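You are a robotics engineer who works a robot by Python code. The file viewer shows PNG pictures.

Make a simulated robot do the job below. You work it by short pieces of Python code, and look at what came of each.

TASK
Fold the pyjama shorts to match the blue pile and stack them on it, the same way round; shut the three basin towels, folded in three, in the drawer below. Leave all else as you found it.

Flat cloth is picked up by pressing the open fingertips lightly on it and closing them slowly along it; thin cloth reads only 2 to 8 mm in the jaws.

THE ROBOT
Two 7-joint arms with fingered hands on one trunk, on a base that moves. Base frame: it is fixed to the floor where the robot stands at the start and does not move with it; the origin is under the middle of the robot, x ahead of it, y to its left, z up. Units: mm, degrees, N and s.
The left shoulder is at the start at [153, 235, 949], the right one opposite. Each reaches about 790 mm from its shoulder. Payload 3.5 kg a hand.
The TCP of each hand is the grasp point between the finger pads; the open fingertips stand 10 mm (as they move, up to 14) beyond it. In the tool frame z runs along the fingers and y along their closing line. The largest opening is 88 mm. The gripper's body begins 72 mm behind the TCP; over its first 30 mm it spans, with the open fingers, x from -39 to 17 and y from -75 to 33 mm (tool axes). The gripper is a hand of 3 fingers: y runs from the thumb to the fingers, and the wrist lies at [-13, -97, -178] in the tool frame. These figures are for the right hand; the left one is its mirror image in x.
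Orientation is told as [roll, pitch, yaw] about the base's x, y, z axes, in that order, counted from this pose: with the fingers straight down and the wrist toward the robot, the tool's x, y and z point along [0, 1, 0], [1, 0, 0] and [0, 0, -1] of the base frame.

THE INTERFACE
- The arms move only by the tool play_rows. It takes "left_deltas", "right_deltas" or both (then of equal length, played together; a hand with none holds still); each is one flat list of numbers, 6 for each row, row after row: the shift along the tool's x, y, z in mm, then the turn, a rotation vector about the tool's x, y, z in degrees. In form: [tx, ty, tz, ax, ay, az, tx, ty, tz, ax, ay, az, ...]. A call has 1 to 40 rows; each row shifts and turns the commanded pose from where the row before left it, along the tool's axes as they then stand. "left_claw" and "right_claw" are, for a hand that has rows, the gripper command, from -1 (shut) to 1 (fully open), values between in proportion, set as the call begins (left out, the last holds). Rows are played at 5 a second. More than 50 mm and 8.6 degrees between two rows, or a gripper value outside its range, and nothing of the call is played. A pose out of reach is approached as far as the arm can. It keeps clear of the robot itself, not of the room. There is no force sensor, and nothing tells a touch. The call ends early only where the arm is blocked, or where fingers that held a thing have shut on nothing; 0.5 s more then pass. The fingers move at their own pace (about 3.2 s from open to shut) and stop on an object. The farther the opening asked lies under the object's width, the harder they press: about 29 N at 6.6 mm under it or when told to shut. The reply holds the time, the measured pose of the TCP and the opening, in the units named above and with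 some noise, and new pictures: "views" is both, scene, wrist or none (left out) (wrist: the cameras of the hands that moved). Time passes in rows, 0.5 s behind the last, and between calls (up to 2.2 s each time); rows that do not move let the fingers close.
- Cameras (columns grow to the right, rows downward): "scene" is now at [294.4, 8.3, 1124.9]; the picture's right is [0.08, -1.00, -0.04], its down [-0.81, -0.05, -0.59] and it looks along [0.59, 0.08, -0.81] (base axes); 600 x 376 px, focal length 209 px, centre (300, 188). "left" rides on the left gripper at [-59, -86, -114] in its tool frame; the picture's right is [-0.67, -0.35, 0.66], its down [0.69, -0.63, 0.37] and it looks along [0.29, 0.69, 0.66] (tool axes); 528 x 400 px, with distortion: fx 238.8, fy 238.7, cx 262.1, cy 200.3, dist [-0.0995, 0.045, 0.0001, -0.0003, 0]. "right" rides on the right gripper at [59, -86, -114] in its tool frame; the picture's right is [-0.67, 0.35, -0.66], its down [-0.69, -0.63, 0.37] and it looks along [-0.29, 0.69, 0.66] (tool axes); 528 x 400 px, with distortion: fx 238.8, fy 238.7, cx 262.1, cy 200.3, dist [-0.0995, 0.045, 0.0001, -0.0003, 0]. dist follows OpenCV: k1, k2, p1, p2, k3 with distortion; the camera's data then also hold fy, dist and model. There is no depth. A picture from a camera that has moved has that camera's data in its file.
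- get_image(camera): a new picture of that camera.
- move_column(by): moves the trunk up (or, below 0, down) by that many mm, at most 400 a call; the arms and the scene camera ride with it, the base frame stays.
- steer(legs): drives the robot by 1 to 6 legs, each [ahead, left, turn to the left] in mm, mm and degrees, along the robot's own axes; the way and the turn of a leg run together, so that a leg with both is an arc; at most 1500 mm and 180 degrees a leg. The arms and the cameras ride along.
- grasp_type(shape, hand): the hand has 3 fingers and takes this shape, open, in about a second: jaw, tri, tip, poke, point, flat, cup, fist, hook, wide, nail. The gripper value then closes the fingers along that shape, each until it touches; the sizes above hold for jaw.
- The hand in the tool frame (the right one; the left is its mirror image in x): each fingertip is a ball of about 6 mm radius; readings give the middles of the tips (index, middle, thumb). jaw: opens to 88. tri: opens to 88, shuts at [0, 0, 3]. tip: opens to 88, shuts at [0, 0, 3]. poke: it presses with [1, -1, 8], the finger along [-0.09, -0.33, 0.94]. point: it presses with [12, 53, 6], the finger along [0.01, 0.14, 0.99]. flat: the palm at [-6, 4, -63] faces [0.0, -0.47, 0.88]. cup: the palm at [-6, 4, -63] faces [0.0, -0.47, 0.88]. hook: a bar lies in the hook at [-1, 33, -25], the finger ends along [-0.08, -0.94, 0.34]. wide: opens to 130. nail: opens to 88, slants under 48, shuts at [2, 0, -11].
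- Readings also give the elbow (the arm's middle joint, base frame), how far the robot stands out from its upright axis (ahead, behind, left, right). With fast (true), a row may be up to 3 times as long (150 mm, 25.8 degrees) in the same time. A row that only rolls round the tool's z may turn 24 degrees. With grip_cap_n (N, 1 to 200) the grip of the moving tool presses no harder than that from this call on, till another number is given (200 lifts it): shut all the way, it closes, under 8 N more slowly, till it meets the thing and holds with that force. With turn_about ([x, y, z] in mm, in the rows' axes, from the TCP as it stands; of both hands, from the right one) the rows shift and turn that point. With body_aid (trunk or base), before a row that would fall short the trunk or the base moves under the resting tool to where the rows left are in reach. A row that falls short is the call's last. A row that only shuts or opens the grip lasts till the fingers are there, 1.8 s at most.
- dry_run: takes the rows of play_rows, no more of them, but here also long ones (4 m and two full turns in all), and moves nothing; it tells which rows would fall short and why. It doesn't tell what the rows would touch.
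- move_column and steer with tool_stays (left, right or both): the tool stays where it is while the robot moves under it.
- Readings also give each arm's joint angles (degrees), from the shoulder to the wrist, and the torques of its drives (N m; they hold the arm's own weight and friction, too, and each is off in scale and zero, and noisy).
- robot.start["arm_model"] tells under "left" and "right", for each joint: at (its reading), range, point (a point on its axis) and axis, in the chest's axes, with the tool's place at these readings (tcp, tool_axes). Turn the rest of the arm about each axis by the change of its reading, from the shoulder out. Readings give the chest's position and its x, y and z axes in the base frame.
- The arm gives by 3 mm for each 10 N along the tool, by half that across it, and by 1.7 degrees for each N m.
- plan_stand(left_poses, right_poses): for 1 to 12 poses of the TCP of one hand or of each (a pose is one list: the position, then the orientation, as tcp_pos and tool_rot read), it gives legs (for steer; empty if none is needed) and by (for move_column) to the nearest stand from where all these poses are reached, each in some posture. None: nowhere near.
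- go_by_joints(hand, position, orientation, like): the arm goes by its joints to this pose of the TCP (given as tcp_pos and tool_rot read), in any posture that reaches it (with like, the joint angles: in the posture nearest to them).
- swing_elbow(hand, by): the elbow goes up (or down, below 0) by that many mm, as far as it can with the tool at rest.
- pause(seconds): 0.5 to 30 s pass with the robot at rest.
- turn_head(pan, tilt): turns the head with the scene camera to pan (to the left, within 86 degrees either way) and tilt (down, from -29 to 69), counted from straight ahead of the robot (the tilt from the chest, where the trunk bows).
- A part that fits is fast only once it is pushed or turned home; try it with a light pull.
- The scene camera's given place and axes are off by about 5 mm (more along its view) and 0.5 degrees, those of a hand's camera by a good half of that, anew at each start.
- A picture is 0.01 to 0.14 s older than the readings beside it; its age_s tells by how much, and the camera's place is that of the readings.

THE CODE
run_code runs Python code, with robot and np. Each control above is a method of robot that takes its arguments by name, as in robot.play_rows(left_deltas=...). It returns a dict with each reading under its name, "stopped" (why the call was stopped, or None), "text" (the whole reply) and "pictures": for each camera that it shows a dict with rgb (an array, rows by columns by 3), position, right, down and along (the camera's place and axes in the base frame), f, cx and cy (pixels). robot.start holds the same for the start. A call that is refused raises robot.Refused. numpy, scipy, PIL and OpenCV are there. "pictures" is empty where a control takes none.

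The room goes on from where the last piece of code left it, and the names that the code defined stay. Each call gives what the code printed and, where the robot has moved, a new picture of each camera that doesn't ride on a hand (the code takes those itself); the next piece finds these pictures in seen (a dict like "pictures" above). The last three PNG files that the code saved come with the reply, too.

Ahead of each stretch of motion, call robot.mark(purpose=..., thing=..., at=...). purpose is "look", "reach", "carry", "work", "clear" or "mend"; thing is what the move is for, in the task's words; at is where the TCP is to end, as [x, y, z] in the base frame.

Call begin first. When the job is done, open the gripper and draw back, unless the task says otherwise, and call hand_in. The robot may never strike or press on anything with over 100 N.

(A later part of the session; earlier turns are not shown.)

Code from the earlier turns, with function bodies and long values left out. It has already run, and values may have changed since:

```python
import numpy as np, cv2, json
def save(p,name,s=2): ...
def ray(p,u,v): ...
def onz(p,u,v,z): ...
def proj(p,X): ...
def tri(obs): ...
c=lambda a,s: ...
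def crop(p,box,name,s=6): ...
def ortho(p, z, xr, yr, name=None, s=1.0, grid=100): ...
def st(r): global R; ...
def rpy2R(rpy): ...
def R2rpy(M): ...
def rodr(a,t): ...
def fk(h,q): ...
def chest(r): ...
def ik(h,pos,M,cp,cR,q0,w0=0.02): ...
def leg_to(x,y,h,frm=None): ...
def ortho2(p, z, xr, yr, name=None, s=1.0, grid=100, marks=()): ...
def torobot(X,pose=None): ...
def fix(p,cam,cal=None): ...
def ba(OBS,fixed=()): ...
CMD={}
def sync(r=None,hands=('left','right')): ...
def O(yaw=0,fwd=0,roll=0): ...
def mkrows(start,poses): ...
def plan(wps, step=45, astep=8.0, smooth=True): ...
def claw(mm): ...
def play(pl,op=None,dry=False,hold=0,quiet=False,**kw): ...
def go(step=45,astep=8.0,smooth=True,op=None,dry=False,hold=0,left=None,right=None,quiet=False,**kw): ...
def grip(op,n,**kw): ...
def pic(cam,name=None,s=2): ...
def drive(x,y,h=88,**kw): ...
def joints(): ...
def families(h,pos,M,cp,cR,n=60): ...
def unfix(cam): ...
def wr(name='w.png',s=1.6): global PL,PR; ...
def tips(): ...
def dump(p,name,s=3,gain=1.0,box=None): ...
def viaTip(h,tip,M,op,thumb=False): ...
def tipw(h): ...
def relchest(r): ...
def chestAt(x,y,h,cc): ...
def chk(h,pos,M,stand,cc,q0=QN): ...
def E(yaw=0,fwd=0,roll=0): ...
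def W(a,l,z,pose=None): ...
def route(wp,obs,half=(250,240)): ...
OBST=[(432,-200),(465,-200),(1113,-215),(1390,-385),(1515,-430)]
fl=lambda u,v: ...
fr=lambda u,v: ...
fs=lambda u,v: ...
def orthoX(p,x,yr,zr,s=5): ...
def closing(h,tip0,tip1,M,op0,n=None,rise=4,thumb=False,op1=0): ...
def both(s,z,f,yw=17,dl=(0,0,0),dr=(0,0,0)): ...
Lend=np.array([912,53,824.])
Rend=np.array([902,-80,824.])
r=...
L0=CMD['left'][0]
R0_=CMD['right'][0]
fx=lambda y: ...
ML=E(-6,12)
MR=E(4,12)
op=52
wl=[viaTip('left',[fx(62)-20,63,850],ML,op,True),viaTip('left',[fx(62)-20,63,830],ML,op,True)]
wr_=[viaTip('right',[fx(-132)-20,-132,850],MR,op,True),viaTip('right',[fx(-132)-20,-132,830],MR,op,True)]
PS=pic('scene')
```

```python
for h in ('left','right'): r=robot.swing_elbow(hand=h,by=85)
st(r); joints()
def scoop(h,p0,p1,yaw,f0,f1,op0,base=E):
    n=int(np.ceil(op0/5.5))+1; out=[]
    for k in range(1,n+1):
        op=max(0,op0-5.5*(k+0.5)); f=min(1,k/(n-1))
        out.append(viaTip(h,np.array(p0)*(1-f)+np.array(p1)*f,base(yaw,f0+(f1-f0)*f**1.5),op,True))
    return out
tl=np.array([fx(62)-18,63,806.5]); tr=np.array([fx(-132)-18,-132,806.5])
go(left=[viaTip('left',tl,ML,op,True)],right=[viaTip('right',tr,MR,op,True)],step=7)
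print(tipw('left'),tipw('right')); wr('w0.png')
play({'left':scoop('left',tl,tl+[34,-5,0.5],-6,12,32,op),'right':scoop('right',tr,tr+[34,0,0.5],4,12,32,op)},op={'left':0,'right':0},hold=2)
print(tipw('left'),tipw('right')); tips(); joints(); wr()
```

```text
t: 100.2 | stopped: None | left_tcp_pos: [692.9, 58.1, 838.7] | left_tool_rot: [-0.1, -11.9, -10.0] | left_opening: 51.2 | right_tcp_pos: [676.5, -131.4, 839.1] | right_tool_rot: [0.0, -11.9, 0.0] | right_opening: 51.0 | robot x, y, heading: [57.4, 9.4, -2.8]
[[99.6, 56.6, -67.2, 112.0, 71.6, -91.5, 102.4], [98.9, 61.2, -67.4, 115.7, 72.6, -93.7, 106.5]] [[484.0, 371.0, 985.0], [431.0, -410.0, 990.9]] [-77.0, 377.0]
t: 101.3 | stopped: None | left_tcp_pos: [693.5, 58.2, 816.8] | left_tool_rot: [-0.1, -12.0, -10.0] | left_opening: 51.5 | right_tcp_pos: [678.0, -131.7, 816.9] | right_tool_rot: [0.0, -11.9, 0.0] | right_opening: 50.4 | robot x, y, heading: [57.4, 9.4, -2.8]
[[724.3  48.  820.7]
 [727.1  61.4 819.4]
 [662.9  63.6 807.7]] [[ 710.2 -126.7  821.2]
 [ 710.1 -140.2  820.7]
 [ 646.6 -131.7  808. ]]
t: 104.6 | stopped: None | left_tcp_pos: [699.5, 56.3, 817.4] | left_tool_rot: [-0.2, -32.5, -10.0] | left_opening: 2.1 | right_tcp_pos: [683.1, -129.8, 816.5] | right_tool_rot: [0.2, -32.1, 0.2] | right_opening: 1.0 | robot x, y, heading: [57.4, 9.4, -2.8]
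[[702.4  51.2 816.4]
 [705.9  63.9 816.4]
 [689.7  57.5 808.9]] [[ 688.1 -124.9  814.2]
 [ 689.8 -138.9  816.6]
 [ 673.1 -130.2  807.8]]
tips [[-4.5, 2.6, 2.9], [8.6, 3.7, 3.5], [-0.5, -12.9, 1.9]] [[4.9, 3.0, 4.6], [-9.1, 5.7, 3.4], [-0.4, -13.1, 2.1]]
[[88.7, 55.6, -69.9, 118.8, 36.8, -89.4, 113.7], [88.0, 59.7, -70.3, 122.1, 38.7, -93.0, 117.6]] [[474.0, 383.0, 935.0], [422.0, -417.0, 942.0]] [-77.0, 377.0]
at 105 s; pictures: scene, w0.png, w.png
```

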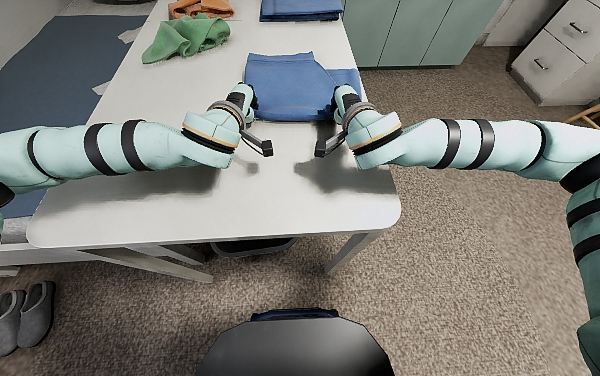

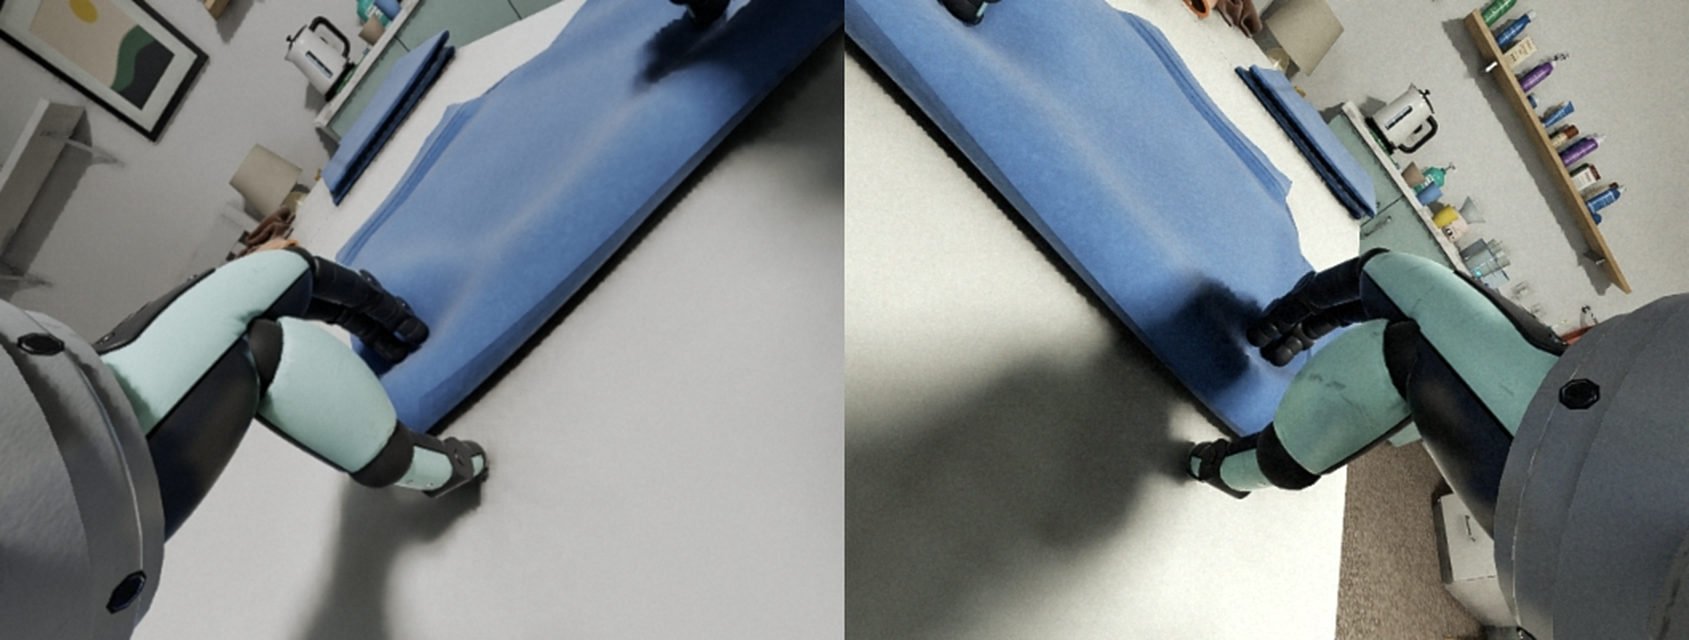

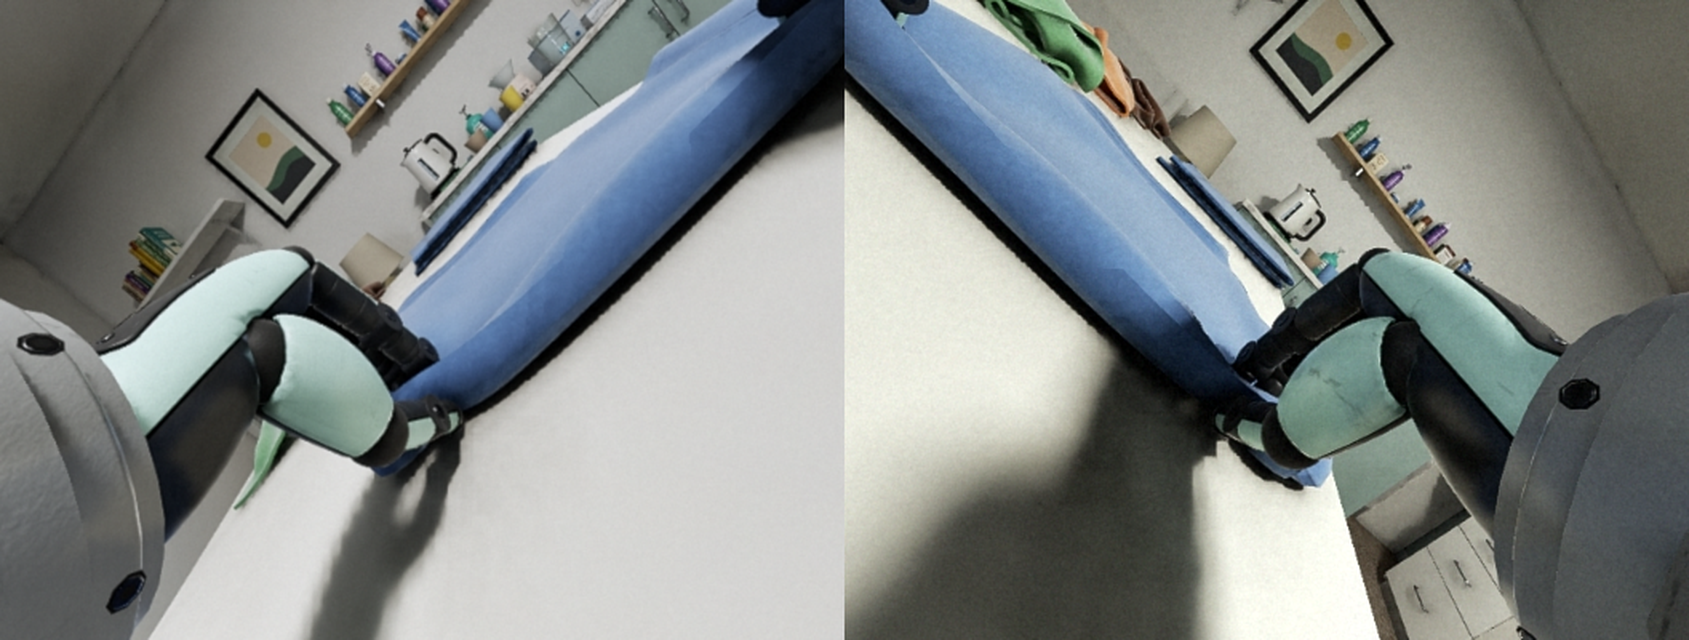

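```python
robot.mark(purpose='carry',thing='folded pyjama shorts to the blue pile',at=[1280,-215,835])
L0=CMD['left'][0]; R0_=CMD['right'][0]
go(left=[(L0+[2,0,40],E(-6,28)),(L0+[20,0,120],E(-6,15))],right=[(R0_+[2,0,40],E(4,28)),(R0_+[20,0,120],E(4,15))],step=[12,20])
tips(); wr('w0.png')
r=robot.move_column(by=190); st(r); sync(r); joints(); tips()
PS=pic('scene','s1.png',2.5); wr()
```

```text
t: 106.7 | stopped: None | left_tcp_pos: [721.5, 56.7, 933.0] | left_tool_rot: [-0.1, -14.9, -10.0] | left_opening: 0.0 | right_tcp_pos: [705.3, -131.3, 933.0] | right_tool_rot: [0.0, -14.9, 0.2] | right_opening: 0.0 | robot x, y, heading: [57.3, 9.4, -2.8]
tips [[-6.4, 1.2, 3.1], [10.4, 2.2, 4.0], [0.7, -12.5, 1.6]] [[6.7, 0.8, 2.5], [-9.2, 1.3, 4.8], [0.7, -14.3, 1.9]]
t: 110.3 | stopped: None | left_tcp_pos: [723.8, 57.1, 1119.4] | left_tool_rot: [-0.3, -15.1, -9.9] | left_opening: 0.0 | right_tcp_pos: [707.3, -131.0, 1119.4] | right_tool_rot: [0.2, -14.8, 0.1] | right_opening: 0.0 | robot x, y, heading: [57.3, 9.4, -2.8]
[[84.2, 39.3, -53.0, 81.6, 68.4, -84.7, 75.8], [83.5, 43.5, -53.8, 85.5, 69.5, -87.6, 80.7]] [[420.0, 320.0, 1194.0], [379.0, -353.0, 1197.0]] [-267.0, 187.0]
tips [[-6.4, 1.2, 3.1], [10.4, 2.2, 4.0], [0.1, -13.0, 2.0]] [[6.7, 0.8, 2.5], [-9.2, 1.3, 4.8], [0.7, -14.3, 1.9]]
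at 111 s; pictures: scene, w0.png, s1.png, w.png
```

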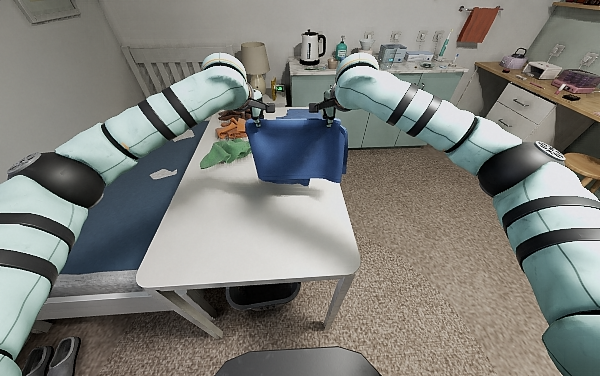

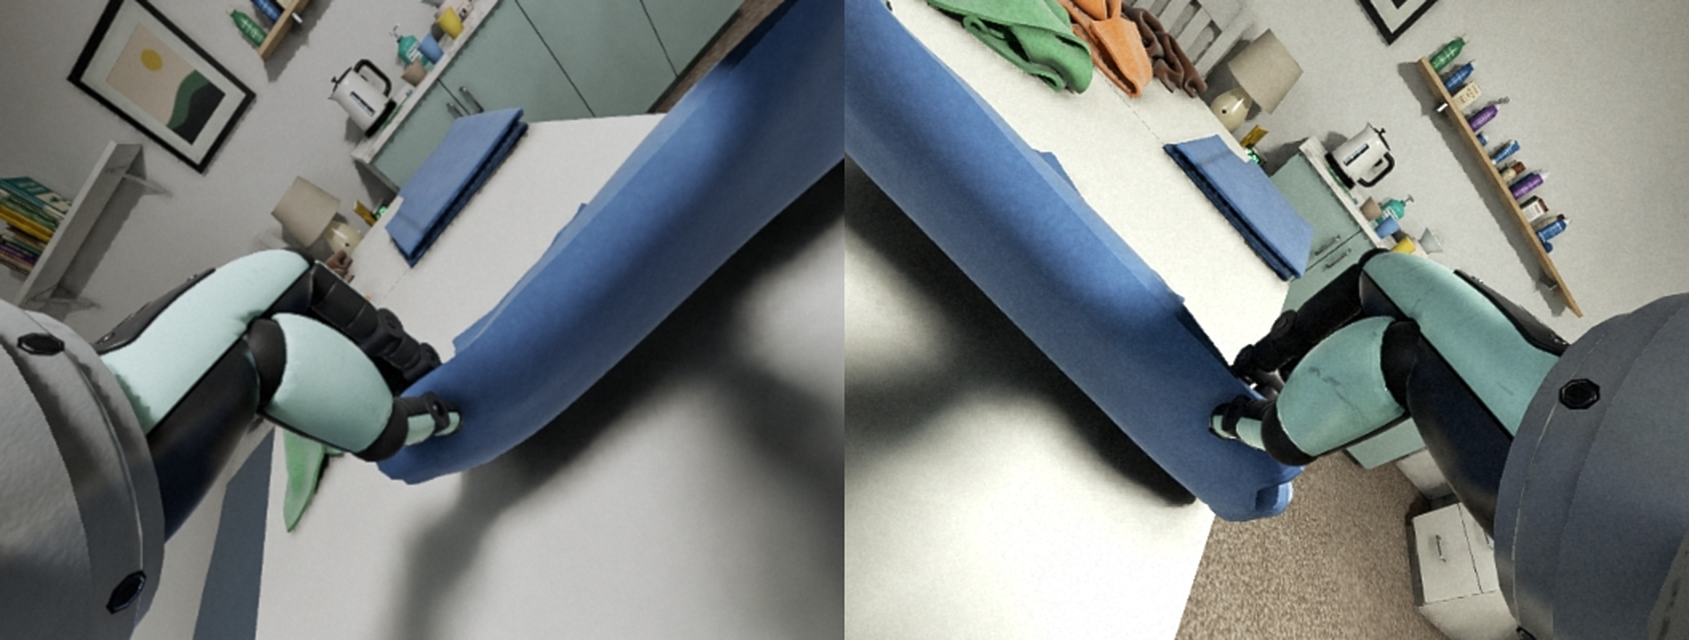

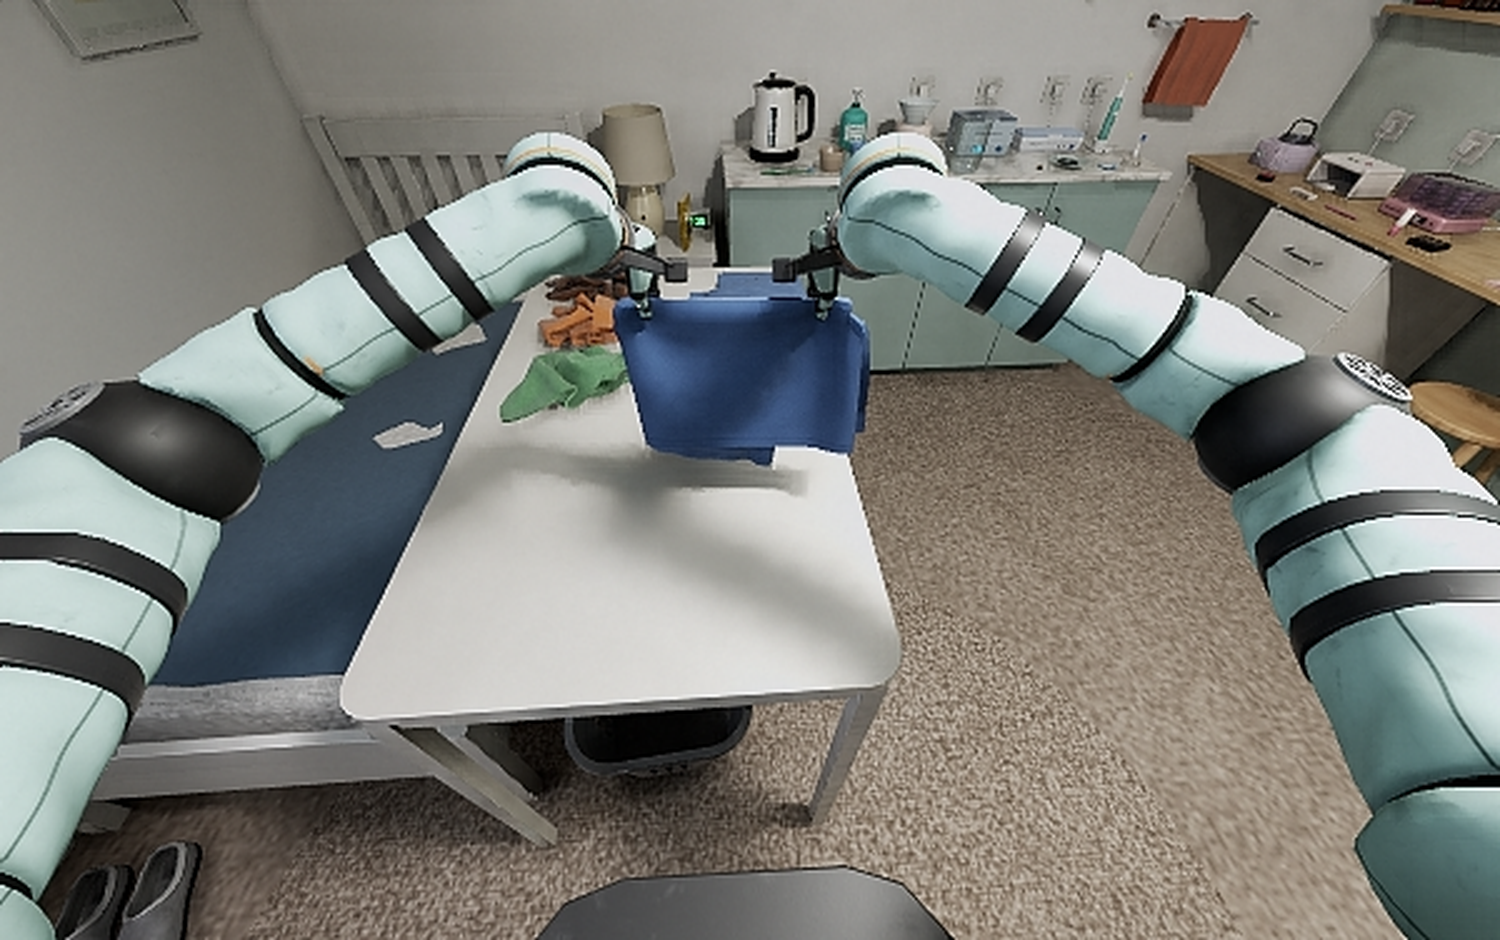

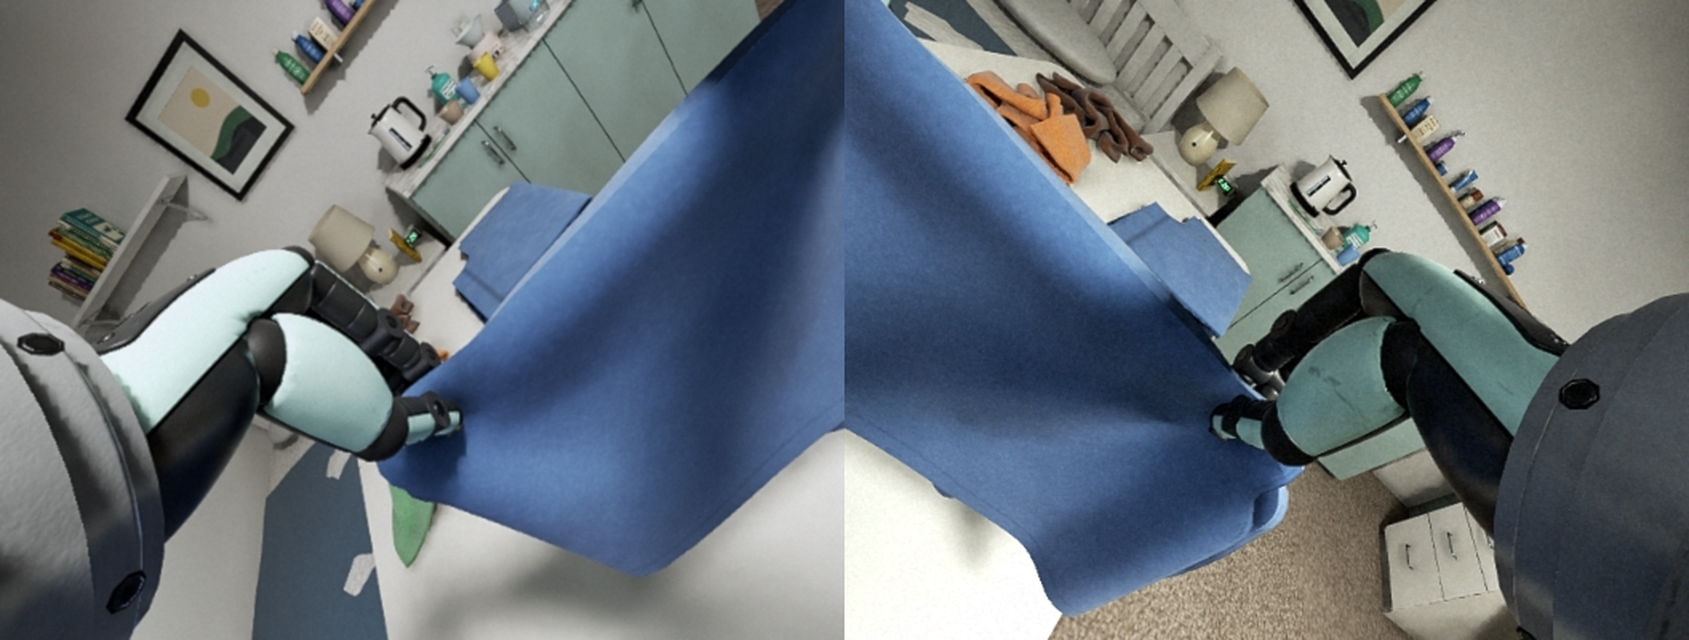

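```python
legs=route([(50,-260,10),(300,-600,55),(800,-715,88),(1250,-705,91)],OBST)
r=robot.steer(legs=legs); st(r); sync(r); tips()
PS=pic('scene','s1.png',2.5); wr()
```

```text
legs [[-24.3, -269.0, 12.8], [28.9, -432.1, 45.0], [50.3, -517.8, 33.0], [13.9, -449.9, 3.0]] clear [130. 160. 242.  68.  36.] min x -239
t: 121.9 | stopped: None | left_tcp_pos: [1157.5, -48.1, 1122.3] | left_tool_rot: [-0.2, -15.2, 83.7] | left_opening: 0.0 | right_tcp_pos: [1346.4, -53.0, 1122.4] | right_tool_rot: [0.0, -15.0, 93.7] | right_opening: 0.0 | robot x, y, heading: [1249.3, -706.9, 90.8]
tips [[-6.0, -0.5, 2.8], [8.9, 2.9, 5.2], [2.3, -12.7, 2.9]] [[6.7, 0.8, 2.5], [-9.4, 0.5, 3.9], [4.1, -14.0, 2.9]]
at 123 s; pictures: scene, s1.png, w.png
```

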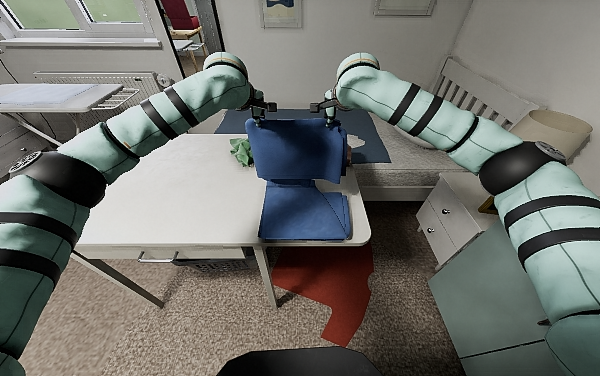

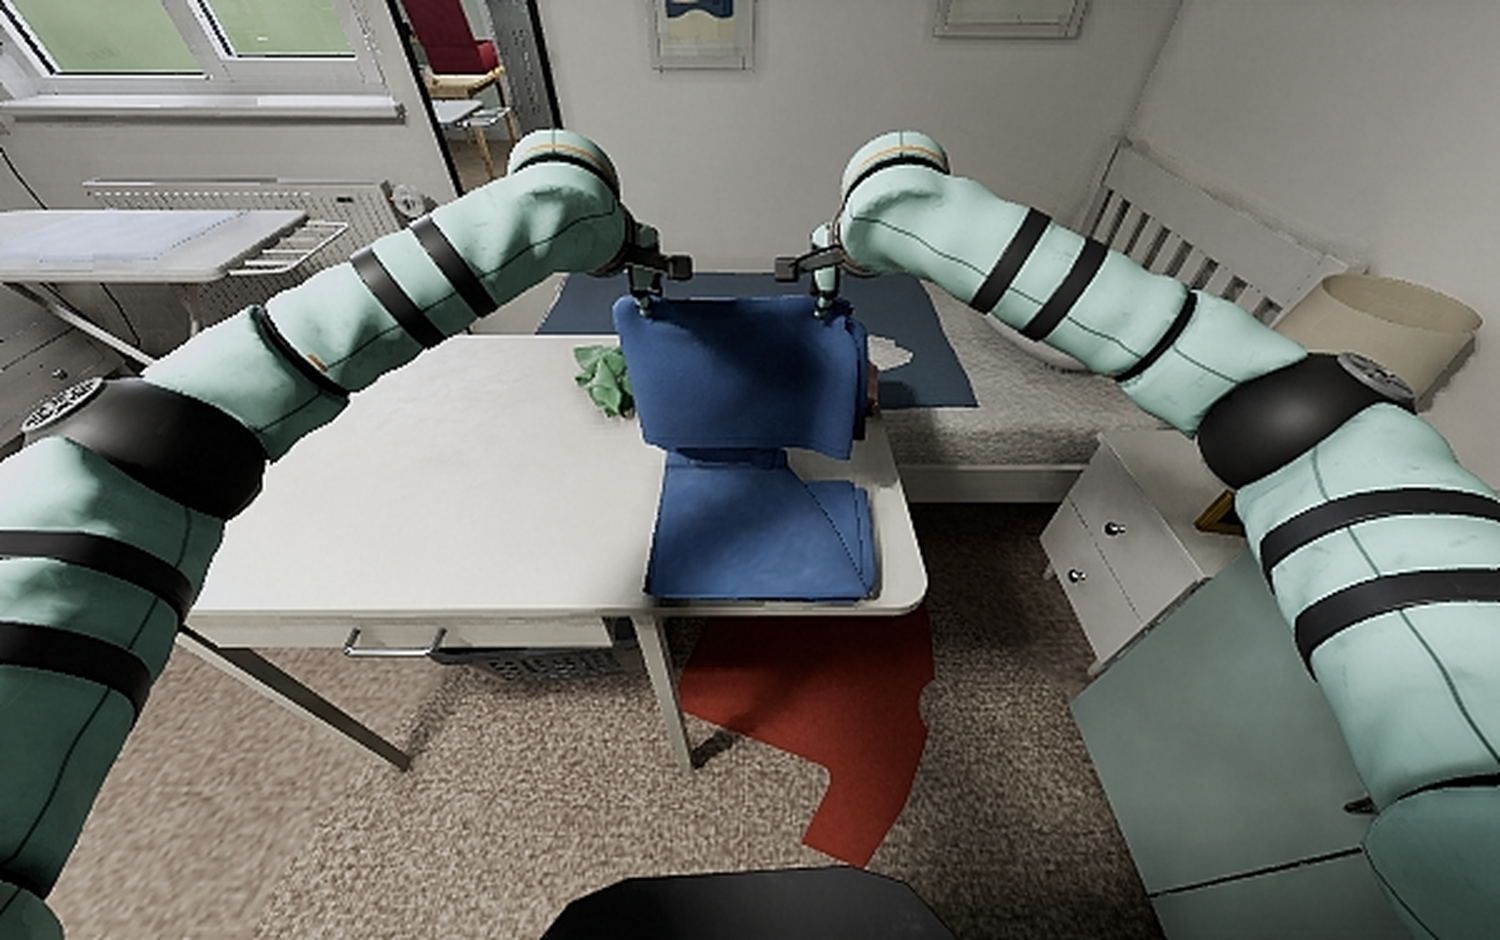

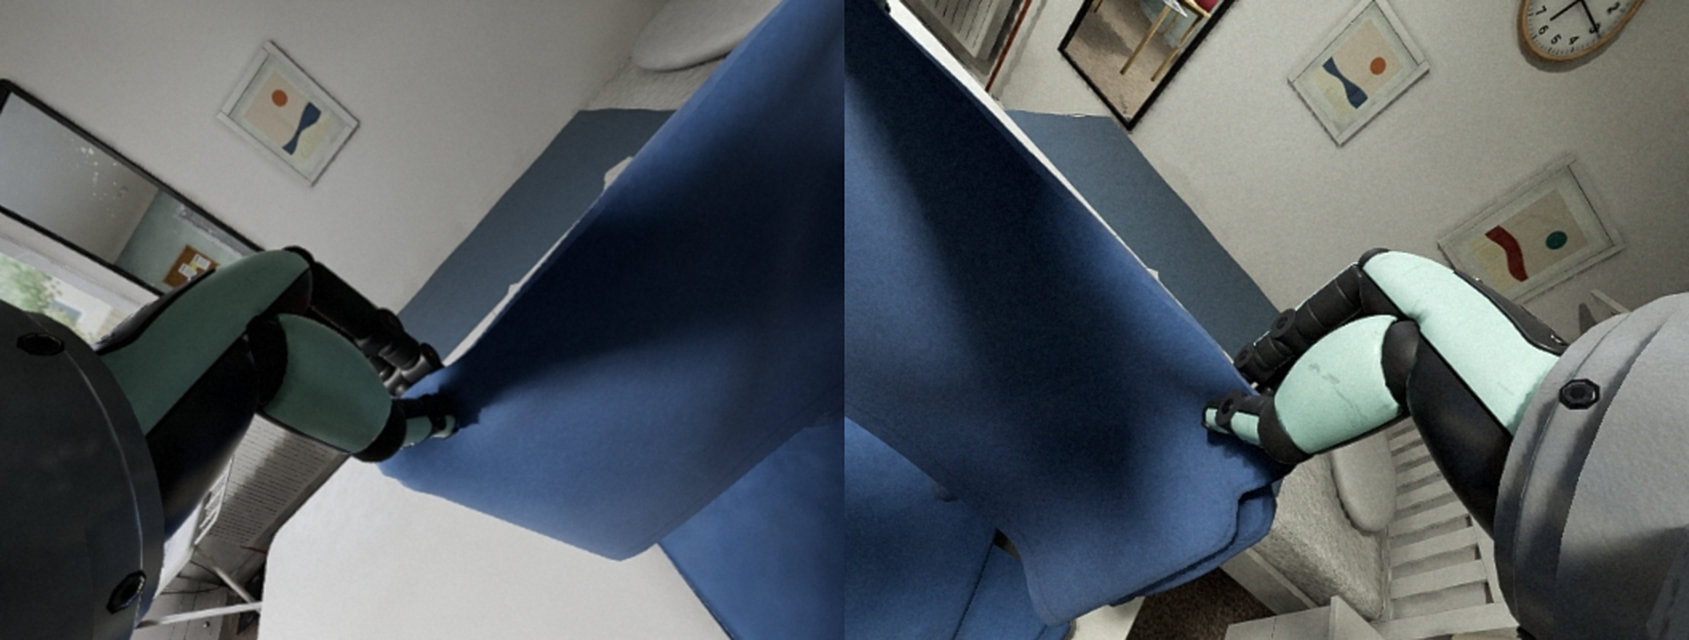

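```python
def ony(p,u,v,y):
    o,d=ray(p,u,v); return o+d*(y-o[1])/d[1]
dump(PS,'crop.png',8,1.5,(230,105,380,255))
ortho2(PS,822,(1080,1540),(-300,100),'top.png',s=2.5,grid=50);
print([ony(PS,c(u,2.5),c(v,2.5),y).round() for u,v,y in ((613,315,-50),(648,445,-55),(667,462,-42),(783,465,-42),(850,460,-55),(867,330,-50))])
```

```text
[array([1121.,  -50., 1107.]), array([1133.,  -55.,  914.]), array([1153.,  -42.,  868.]), array([1323.,  -42.,  855.]), array([1418.,  -55.,  875.]), array([1409.,  -50., 1082.])]
at 123 s; pictures: crop.png, top.png
```

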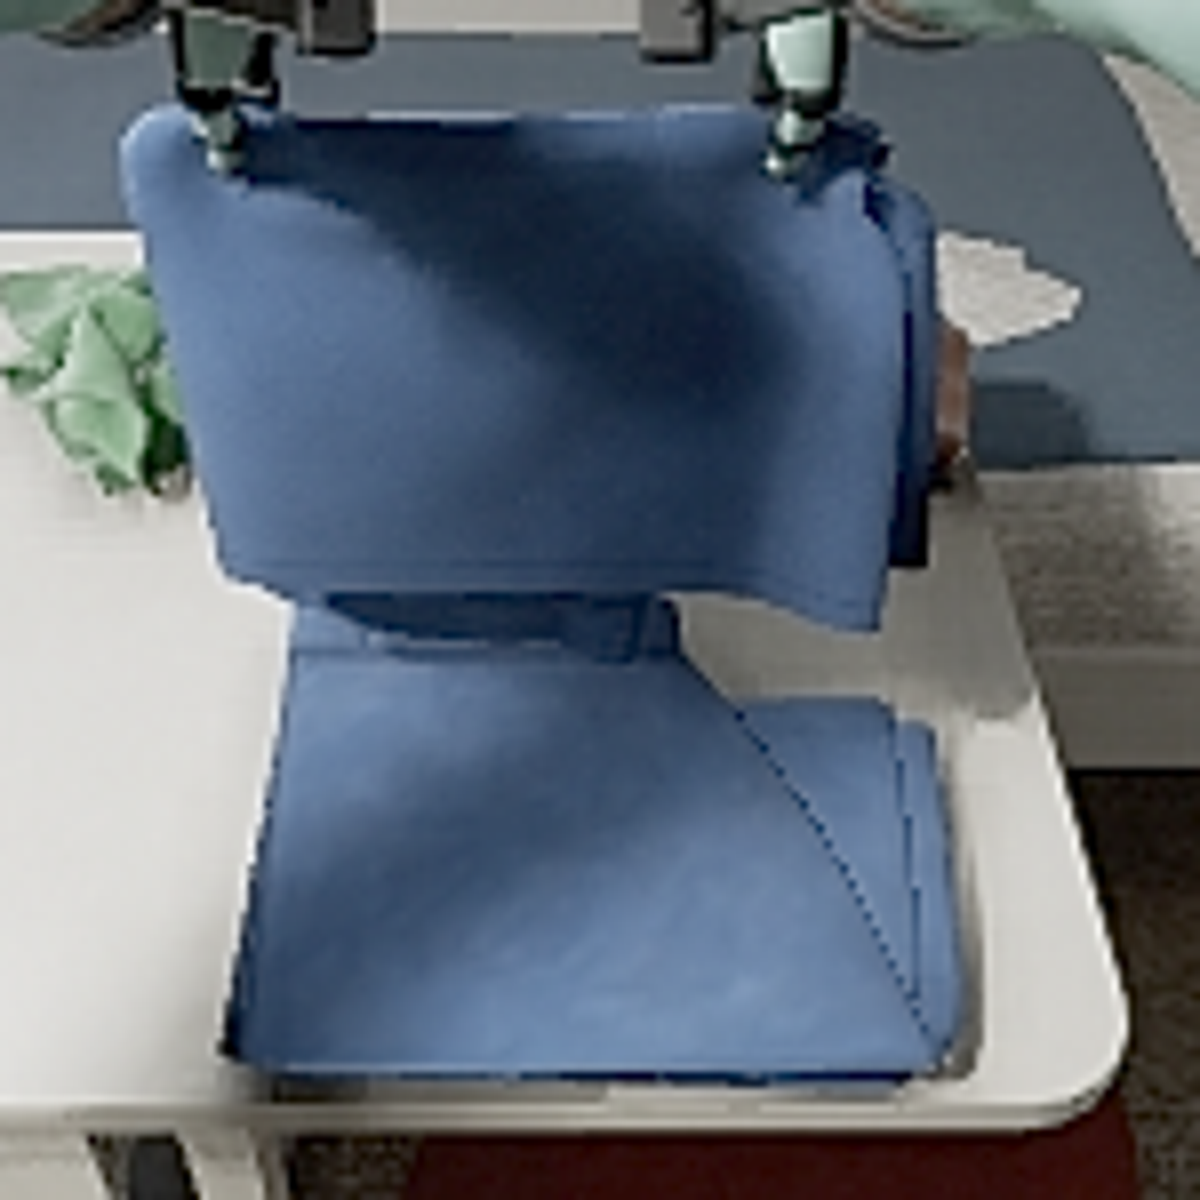

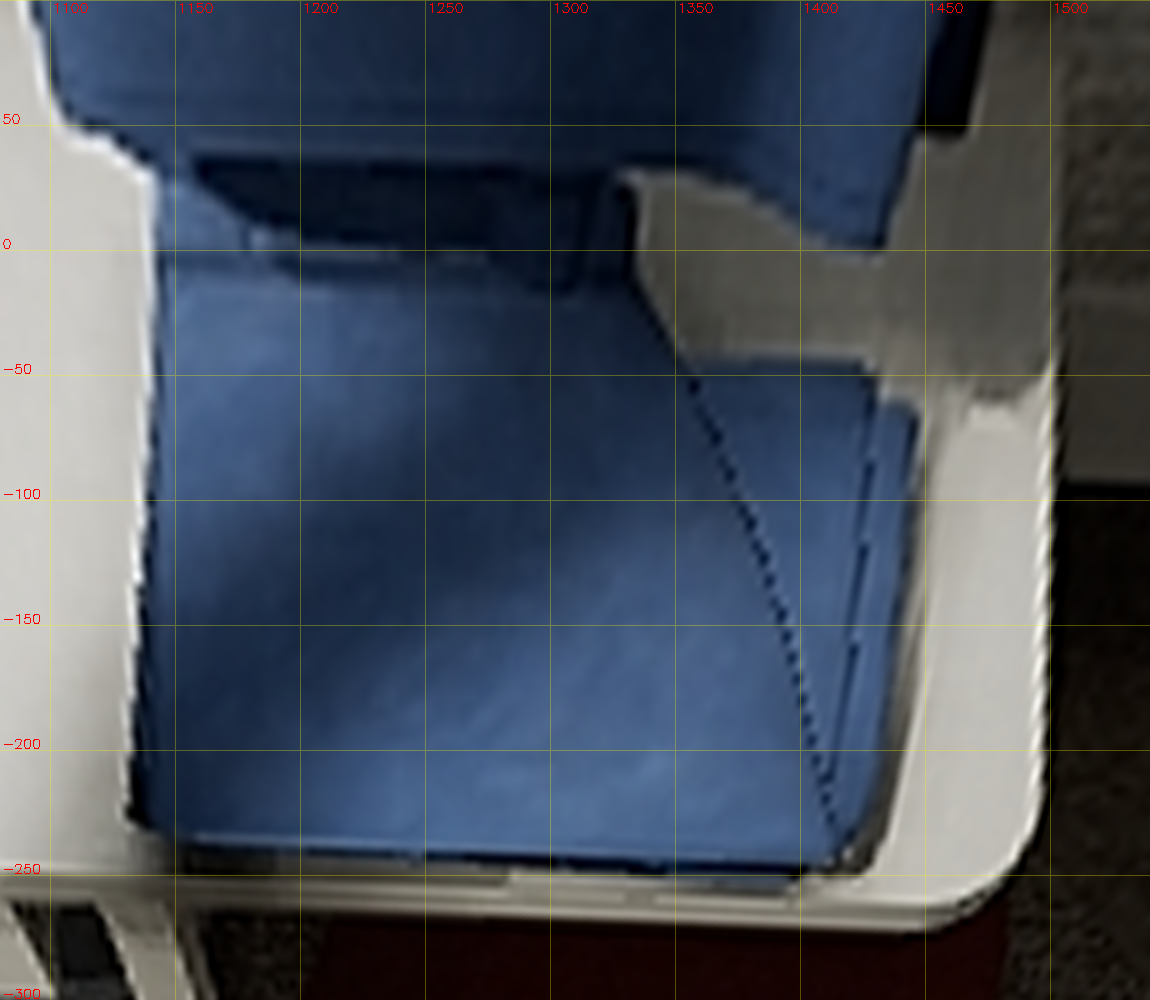

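```python
prof=[(56,1098,15),(46,1072,15),(12,1042,17),(-38,992,20),(-120,912,27)]
wl=[([1179+0.012*y,y,z],O(-4,f)) for y,z,f in prof]; wr_=[([1368+0.012*y,y-7,z],O(6,f)) for y,z,f in prof]
go(left=wl,right=wr_,step=[25,14,16,18,18]); tips(); joints()
PS=pic('scene'); dump(PS,'crop.png',7,1.5,(215,120,395,270)); wr()
```

```text
t: 128.5 | stopped: None | left_tcp_pos: [1180.3, -120.4, 911.6] | left_tool_rot: [0.1, -26.9, 84.0] | left_opening: 0.0 | right_tcp_pos: [1368.8, -127.6, 911.4] | right_tool_rot: [0.1, -27.0, 93.9] | right_opening: 0.0 | robot x, y, heading: [1249.3, -706.9, 90.8]
tips [[-6.0, -0.5, 2.8], [8.9, 2.9, 5.2], [3.3, -12.3, 2.5]] [[5.7, 2.4, 2.5], [-9.7, -0.6, 4.1], [3.6, -12.5, 3.3]]
[[55.5, 34.9, -62.2, 97.9, 20.1, -75.9, 98.0], [49.9, 43.9, -58.7, 104.7, 19.7, -75.0, 98.3]] [[896.0, -421.0, 1044.0], [1641.0, -440.0, 1047.0]] [-268.0, 187.0]
at 129 s; pictures: scene, crop.png, w.png
```

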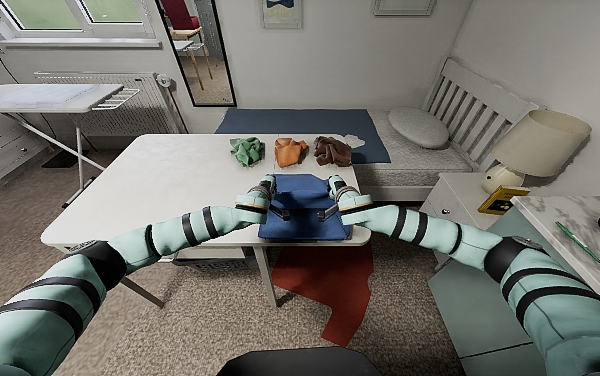

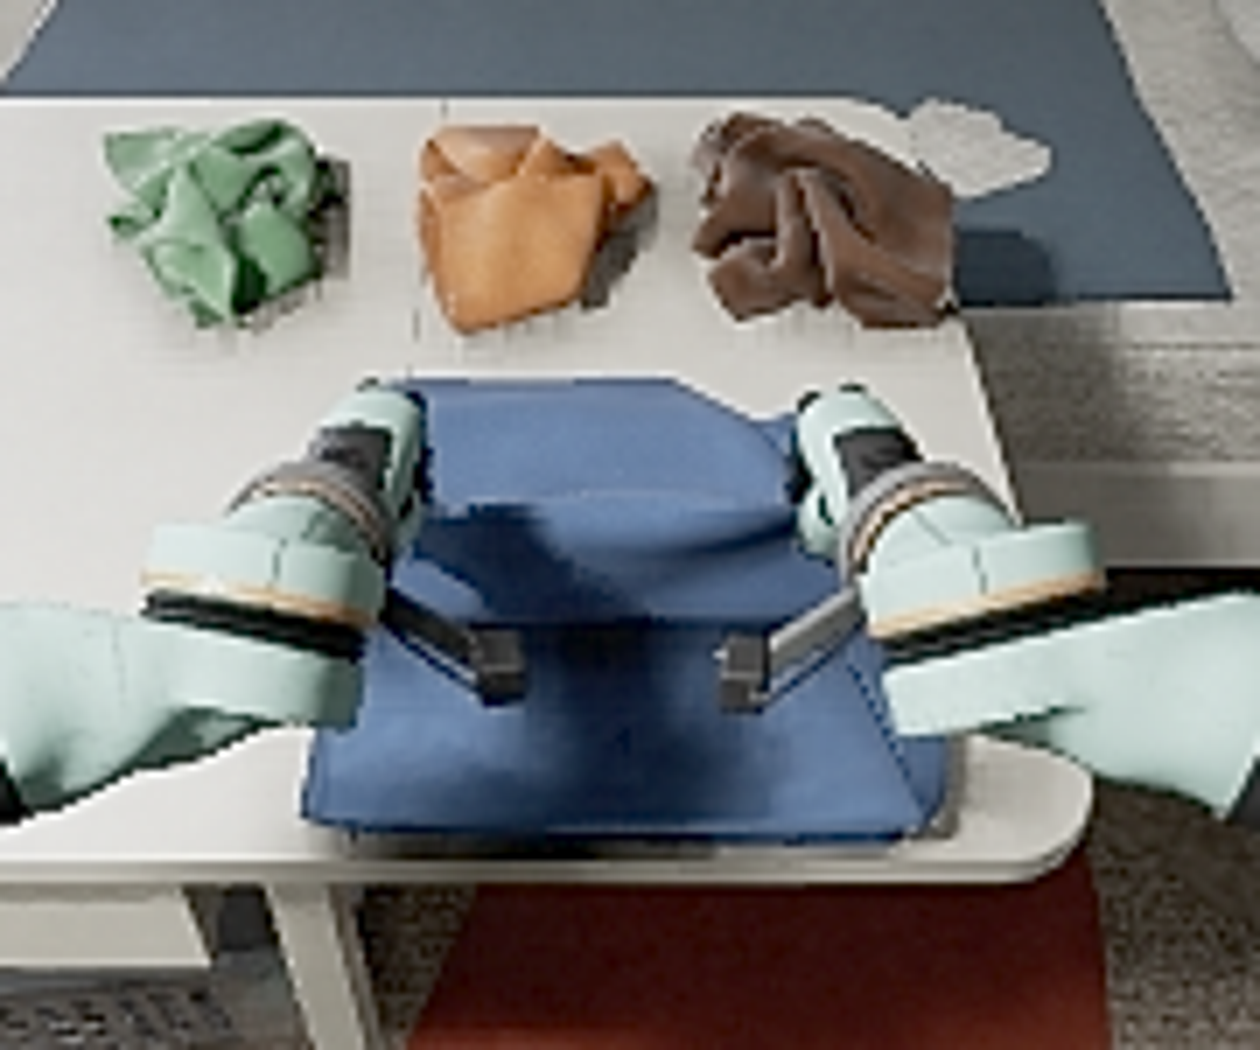

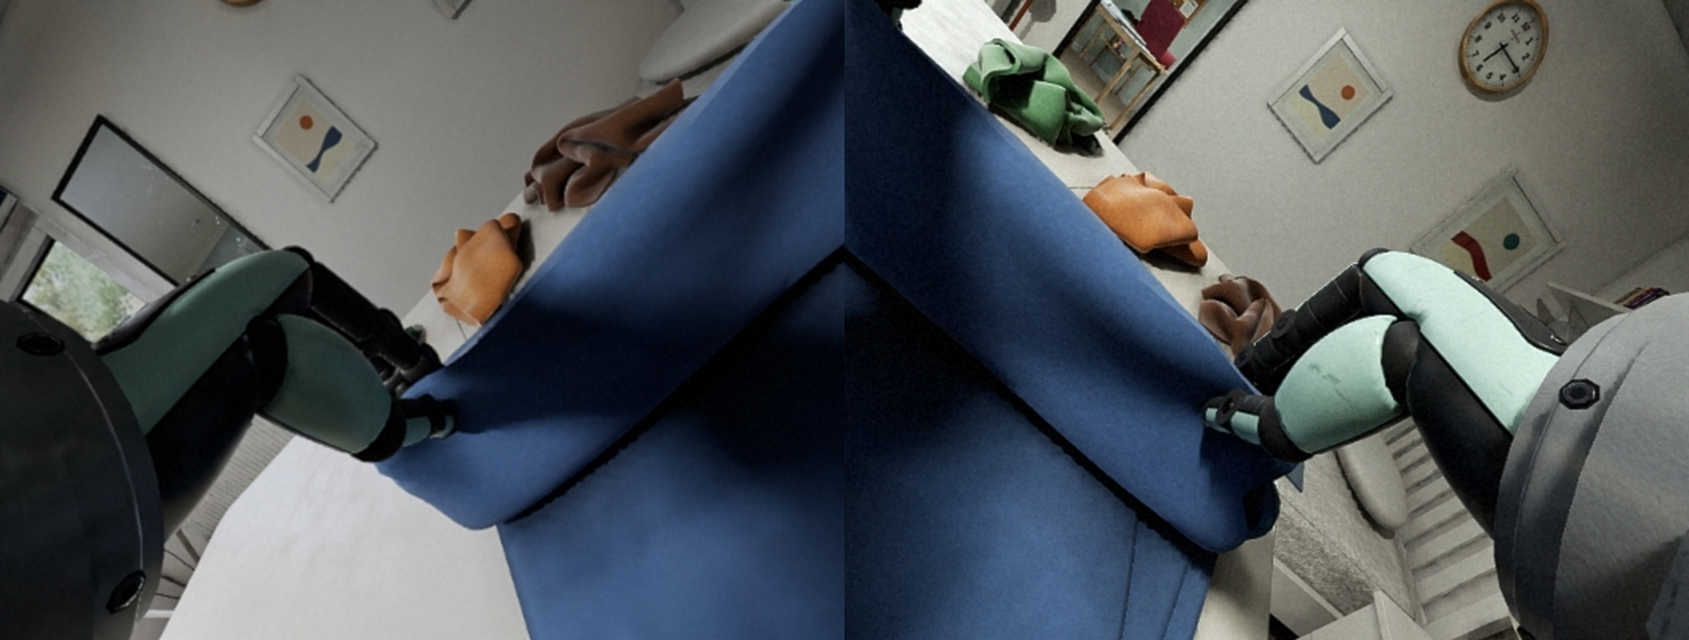

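```python
ortho2(PS,832,(1080,1540),(-300,150),'top.png',s=2.5,grid=50);
print([onz(PS,c(u,7)+215,c(v,7)+120,832).round() for u,v in ((415,378),(680,378),(750,420),(790,415))])
```

```text
[array([1171.,   57.,  832.]), array([1326.,   51.,  832.]), array([1363.,   14.,  832.]), array([1386.,   18.,  832.])]
at 129 s; pictures: top.png
```

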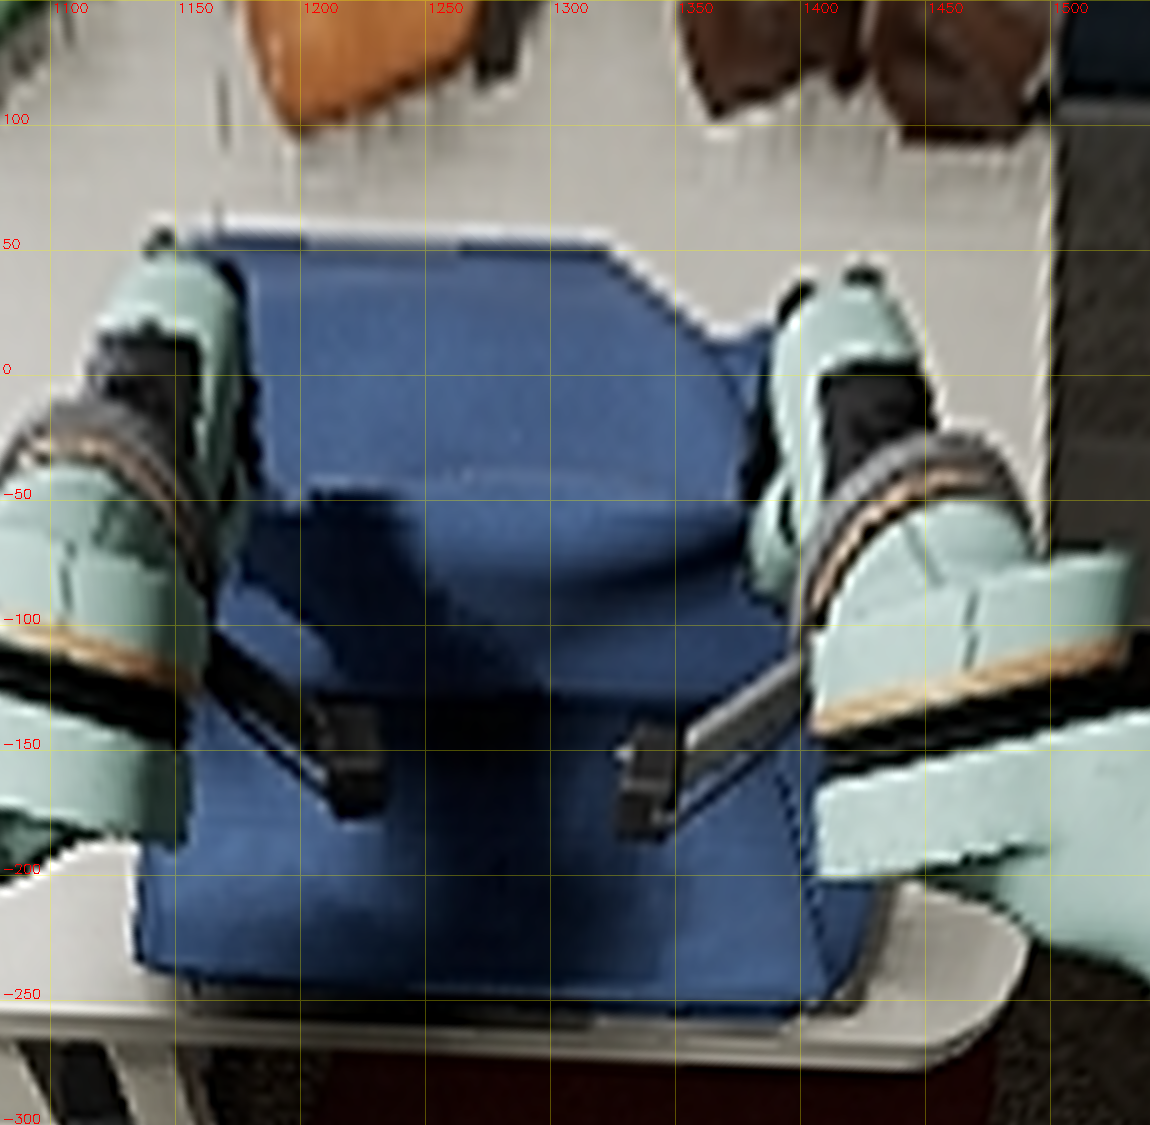

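```python
prof=[(-160,888,30),(-190,862,33)]
wl=[([1179+0.012*y,y,z],O(-4,f)) for y,z,f in prof]; wr_=[([1368+0.012*y,y-7,z],O(6,f)) for y,z,f in prof]
go(left=wl,right=wr_,step=10); tips()
PS=pic('scene'); ortho2(PS,832,(1080,1540),(-300,150),'top.png',s=2.5,grid=50); wr()
```

```text
t: 131.6 | stopped: None | left_tcp_pos: [1178.9, -190.0, 861.3] | left_tool_rot: [0.0, -33.1, 84.1] | left_opening: 0.0 | right_tcp_pos: [1367.5, -197.3, 861.8] | right_tool_rot: [0.2, -32.8, 93.7] | right_opening: 0.0 | robot x, y, heading: [1249.3, -706.9, 90.8]
tips [[-6.0, -0.5, 2.8], [8.9, 2.9, 5.2], [3.3, -12.3, 2.5]] [[5.7, 2.4, 2.5], [-10.1, 0.6, 5.0], [3.6, -12.5, 3.3]]
at 132 s; pictures: scene, top.png, w.png
```

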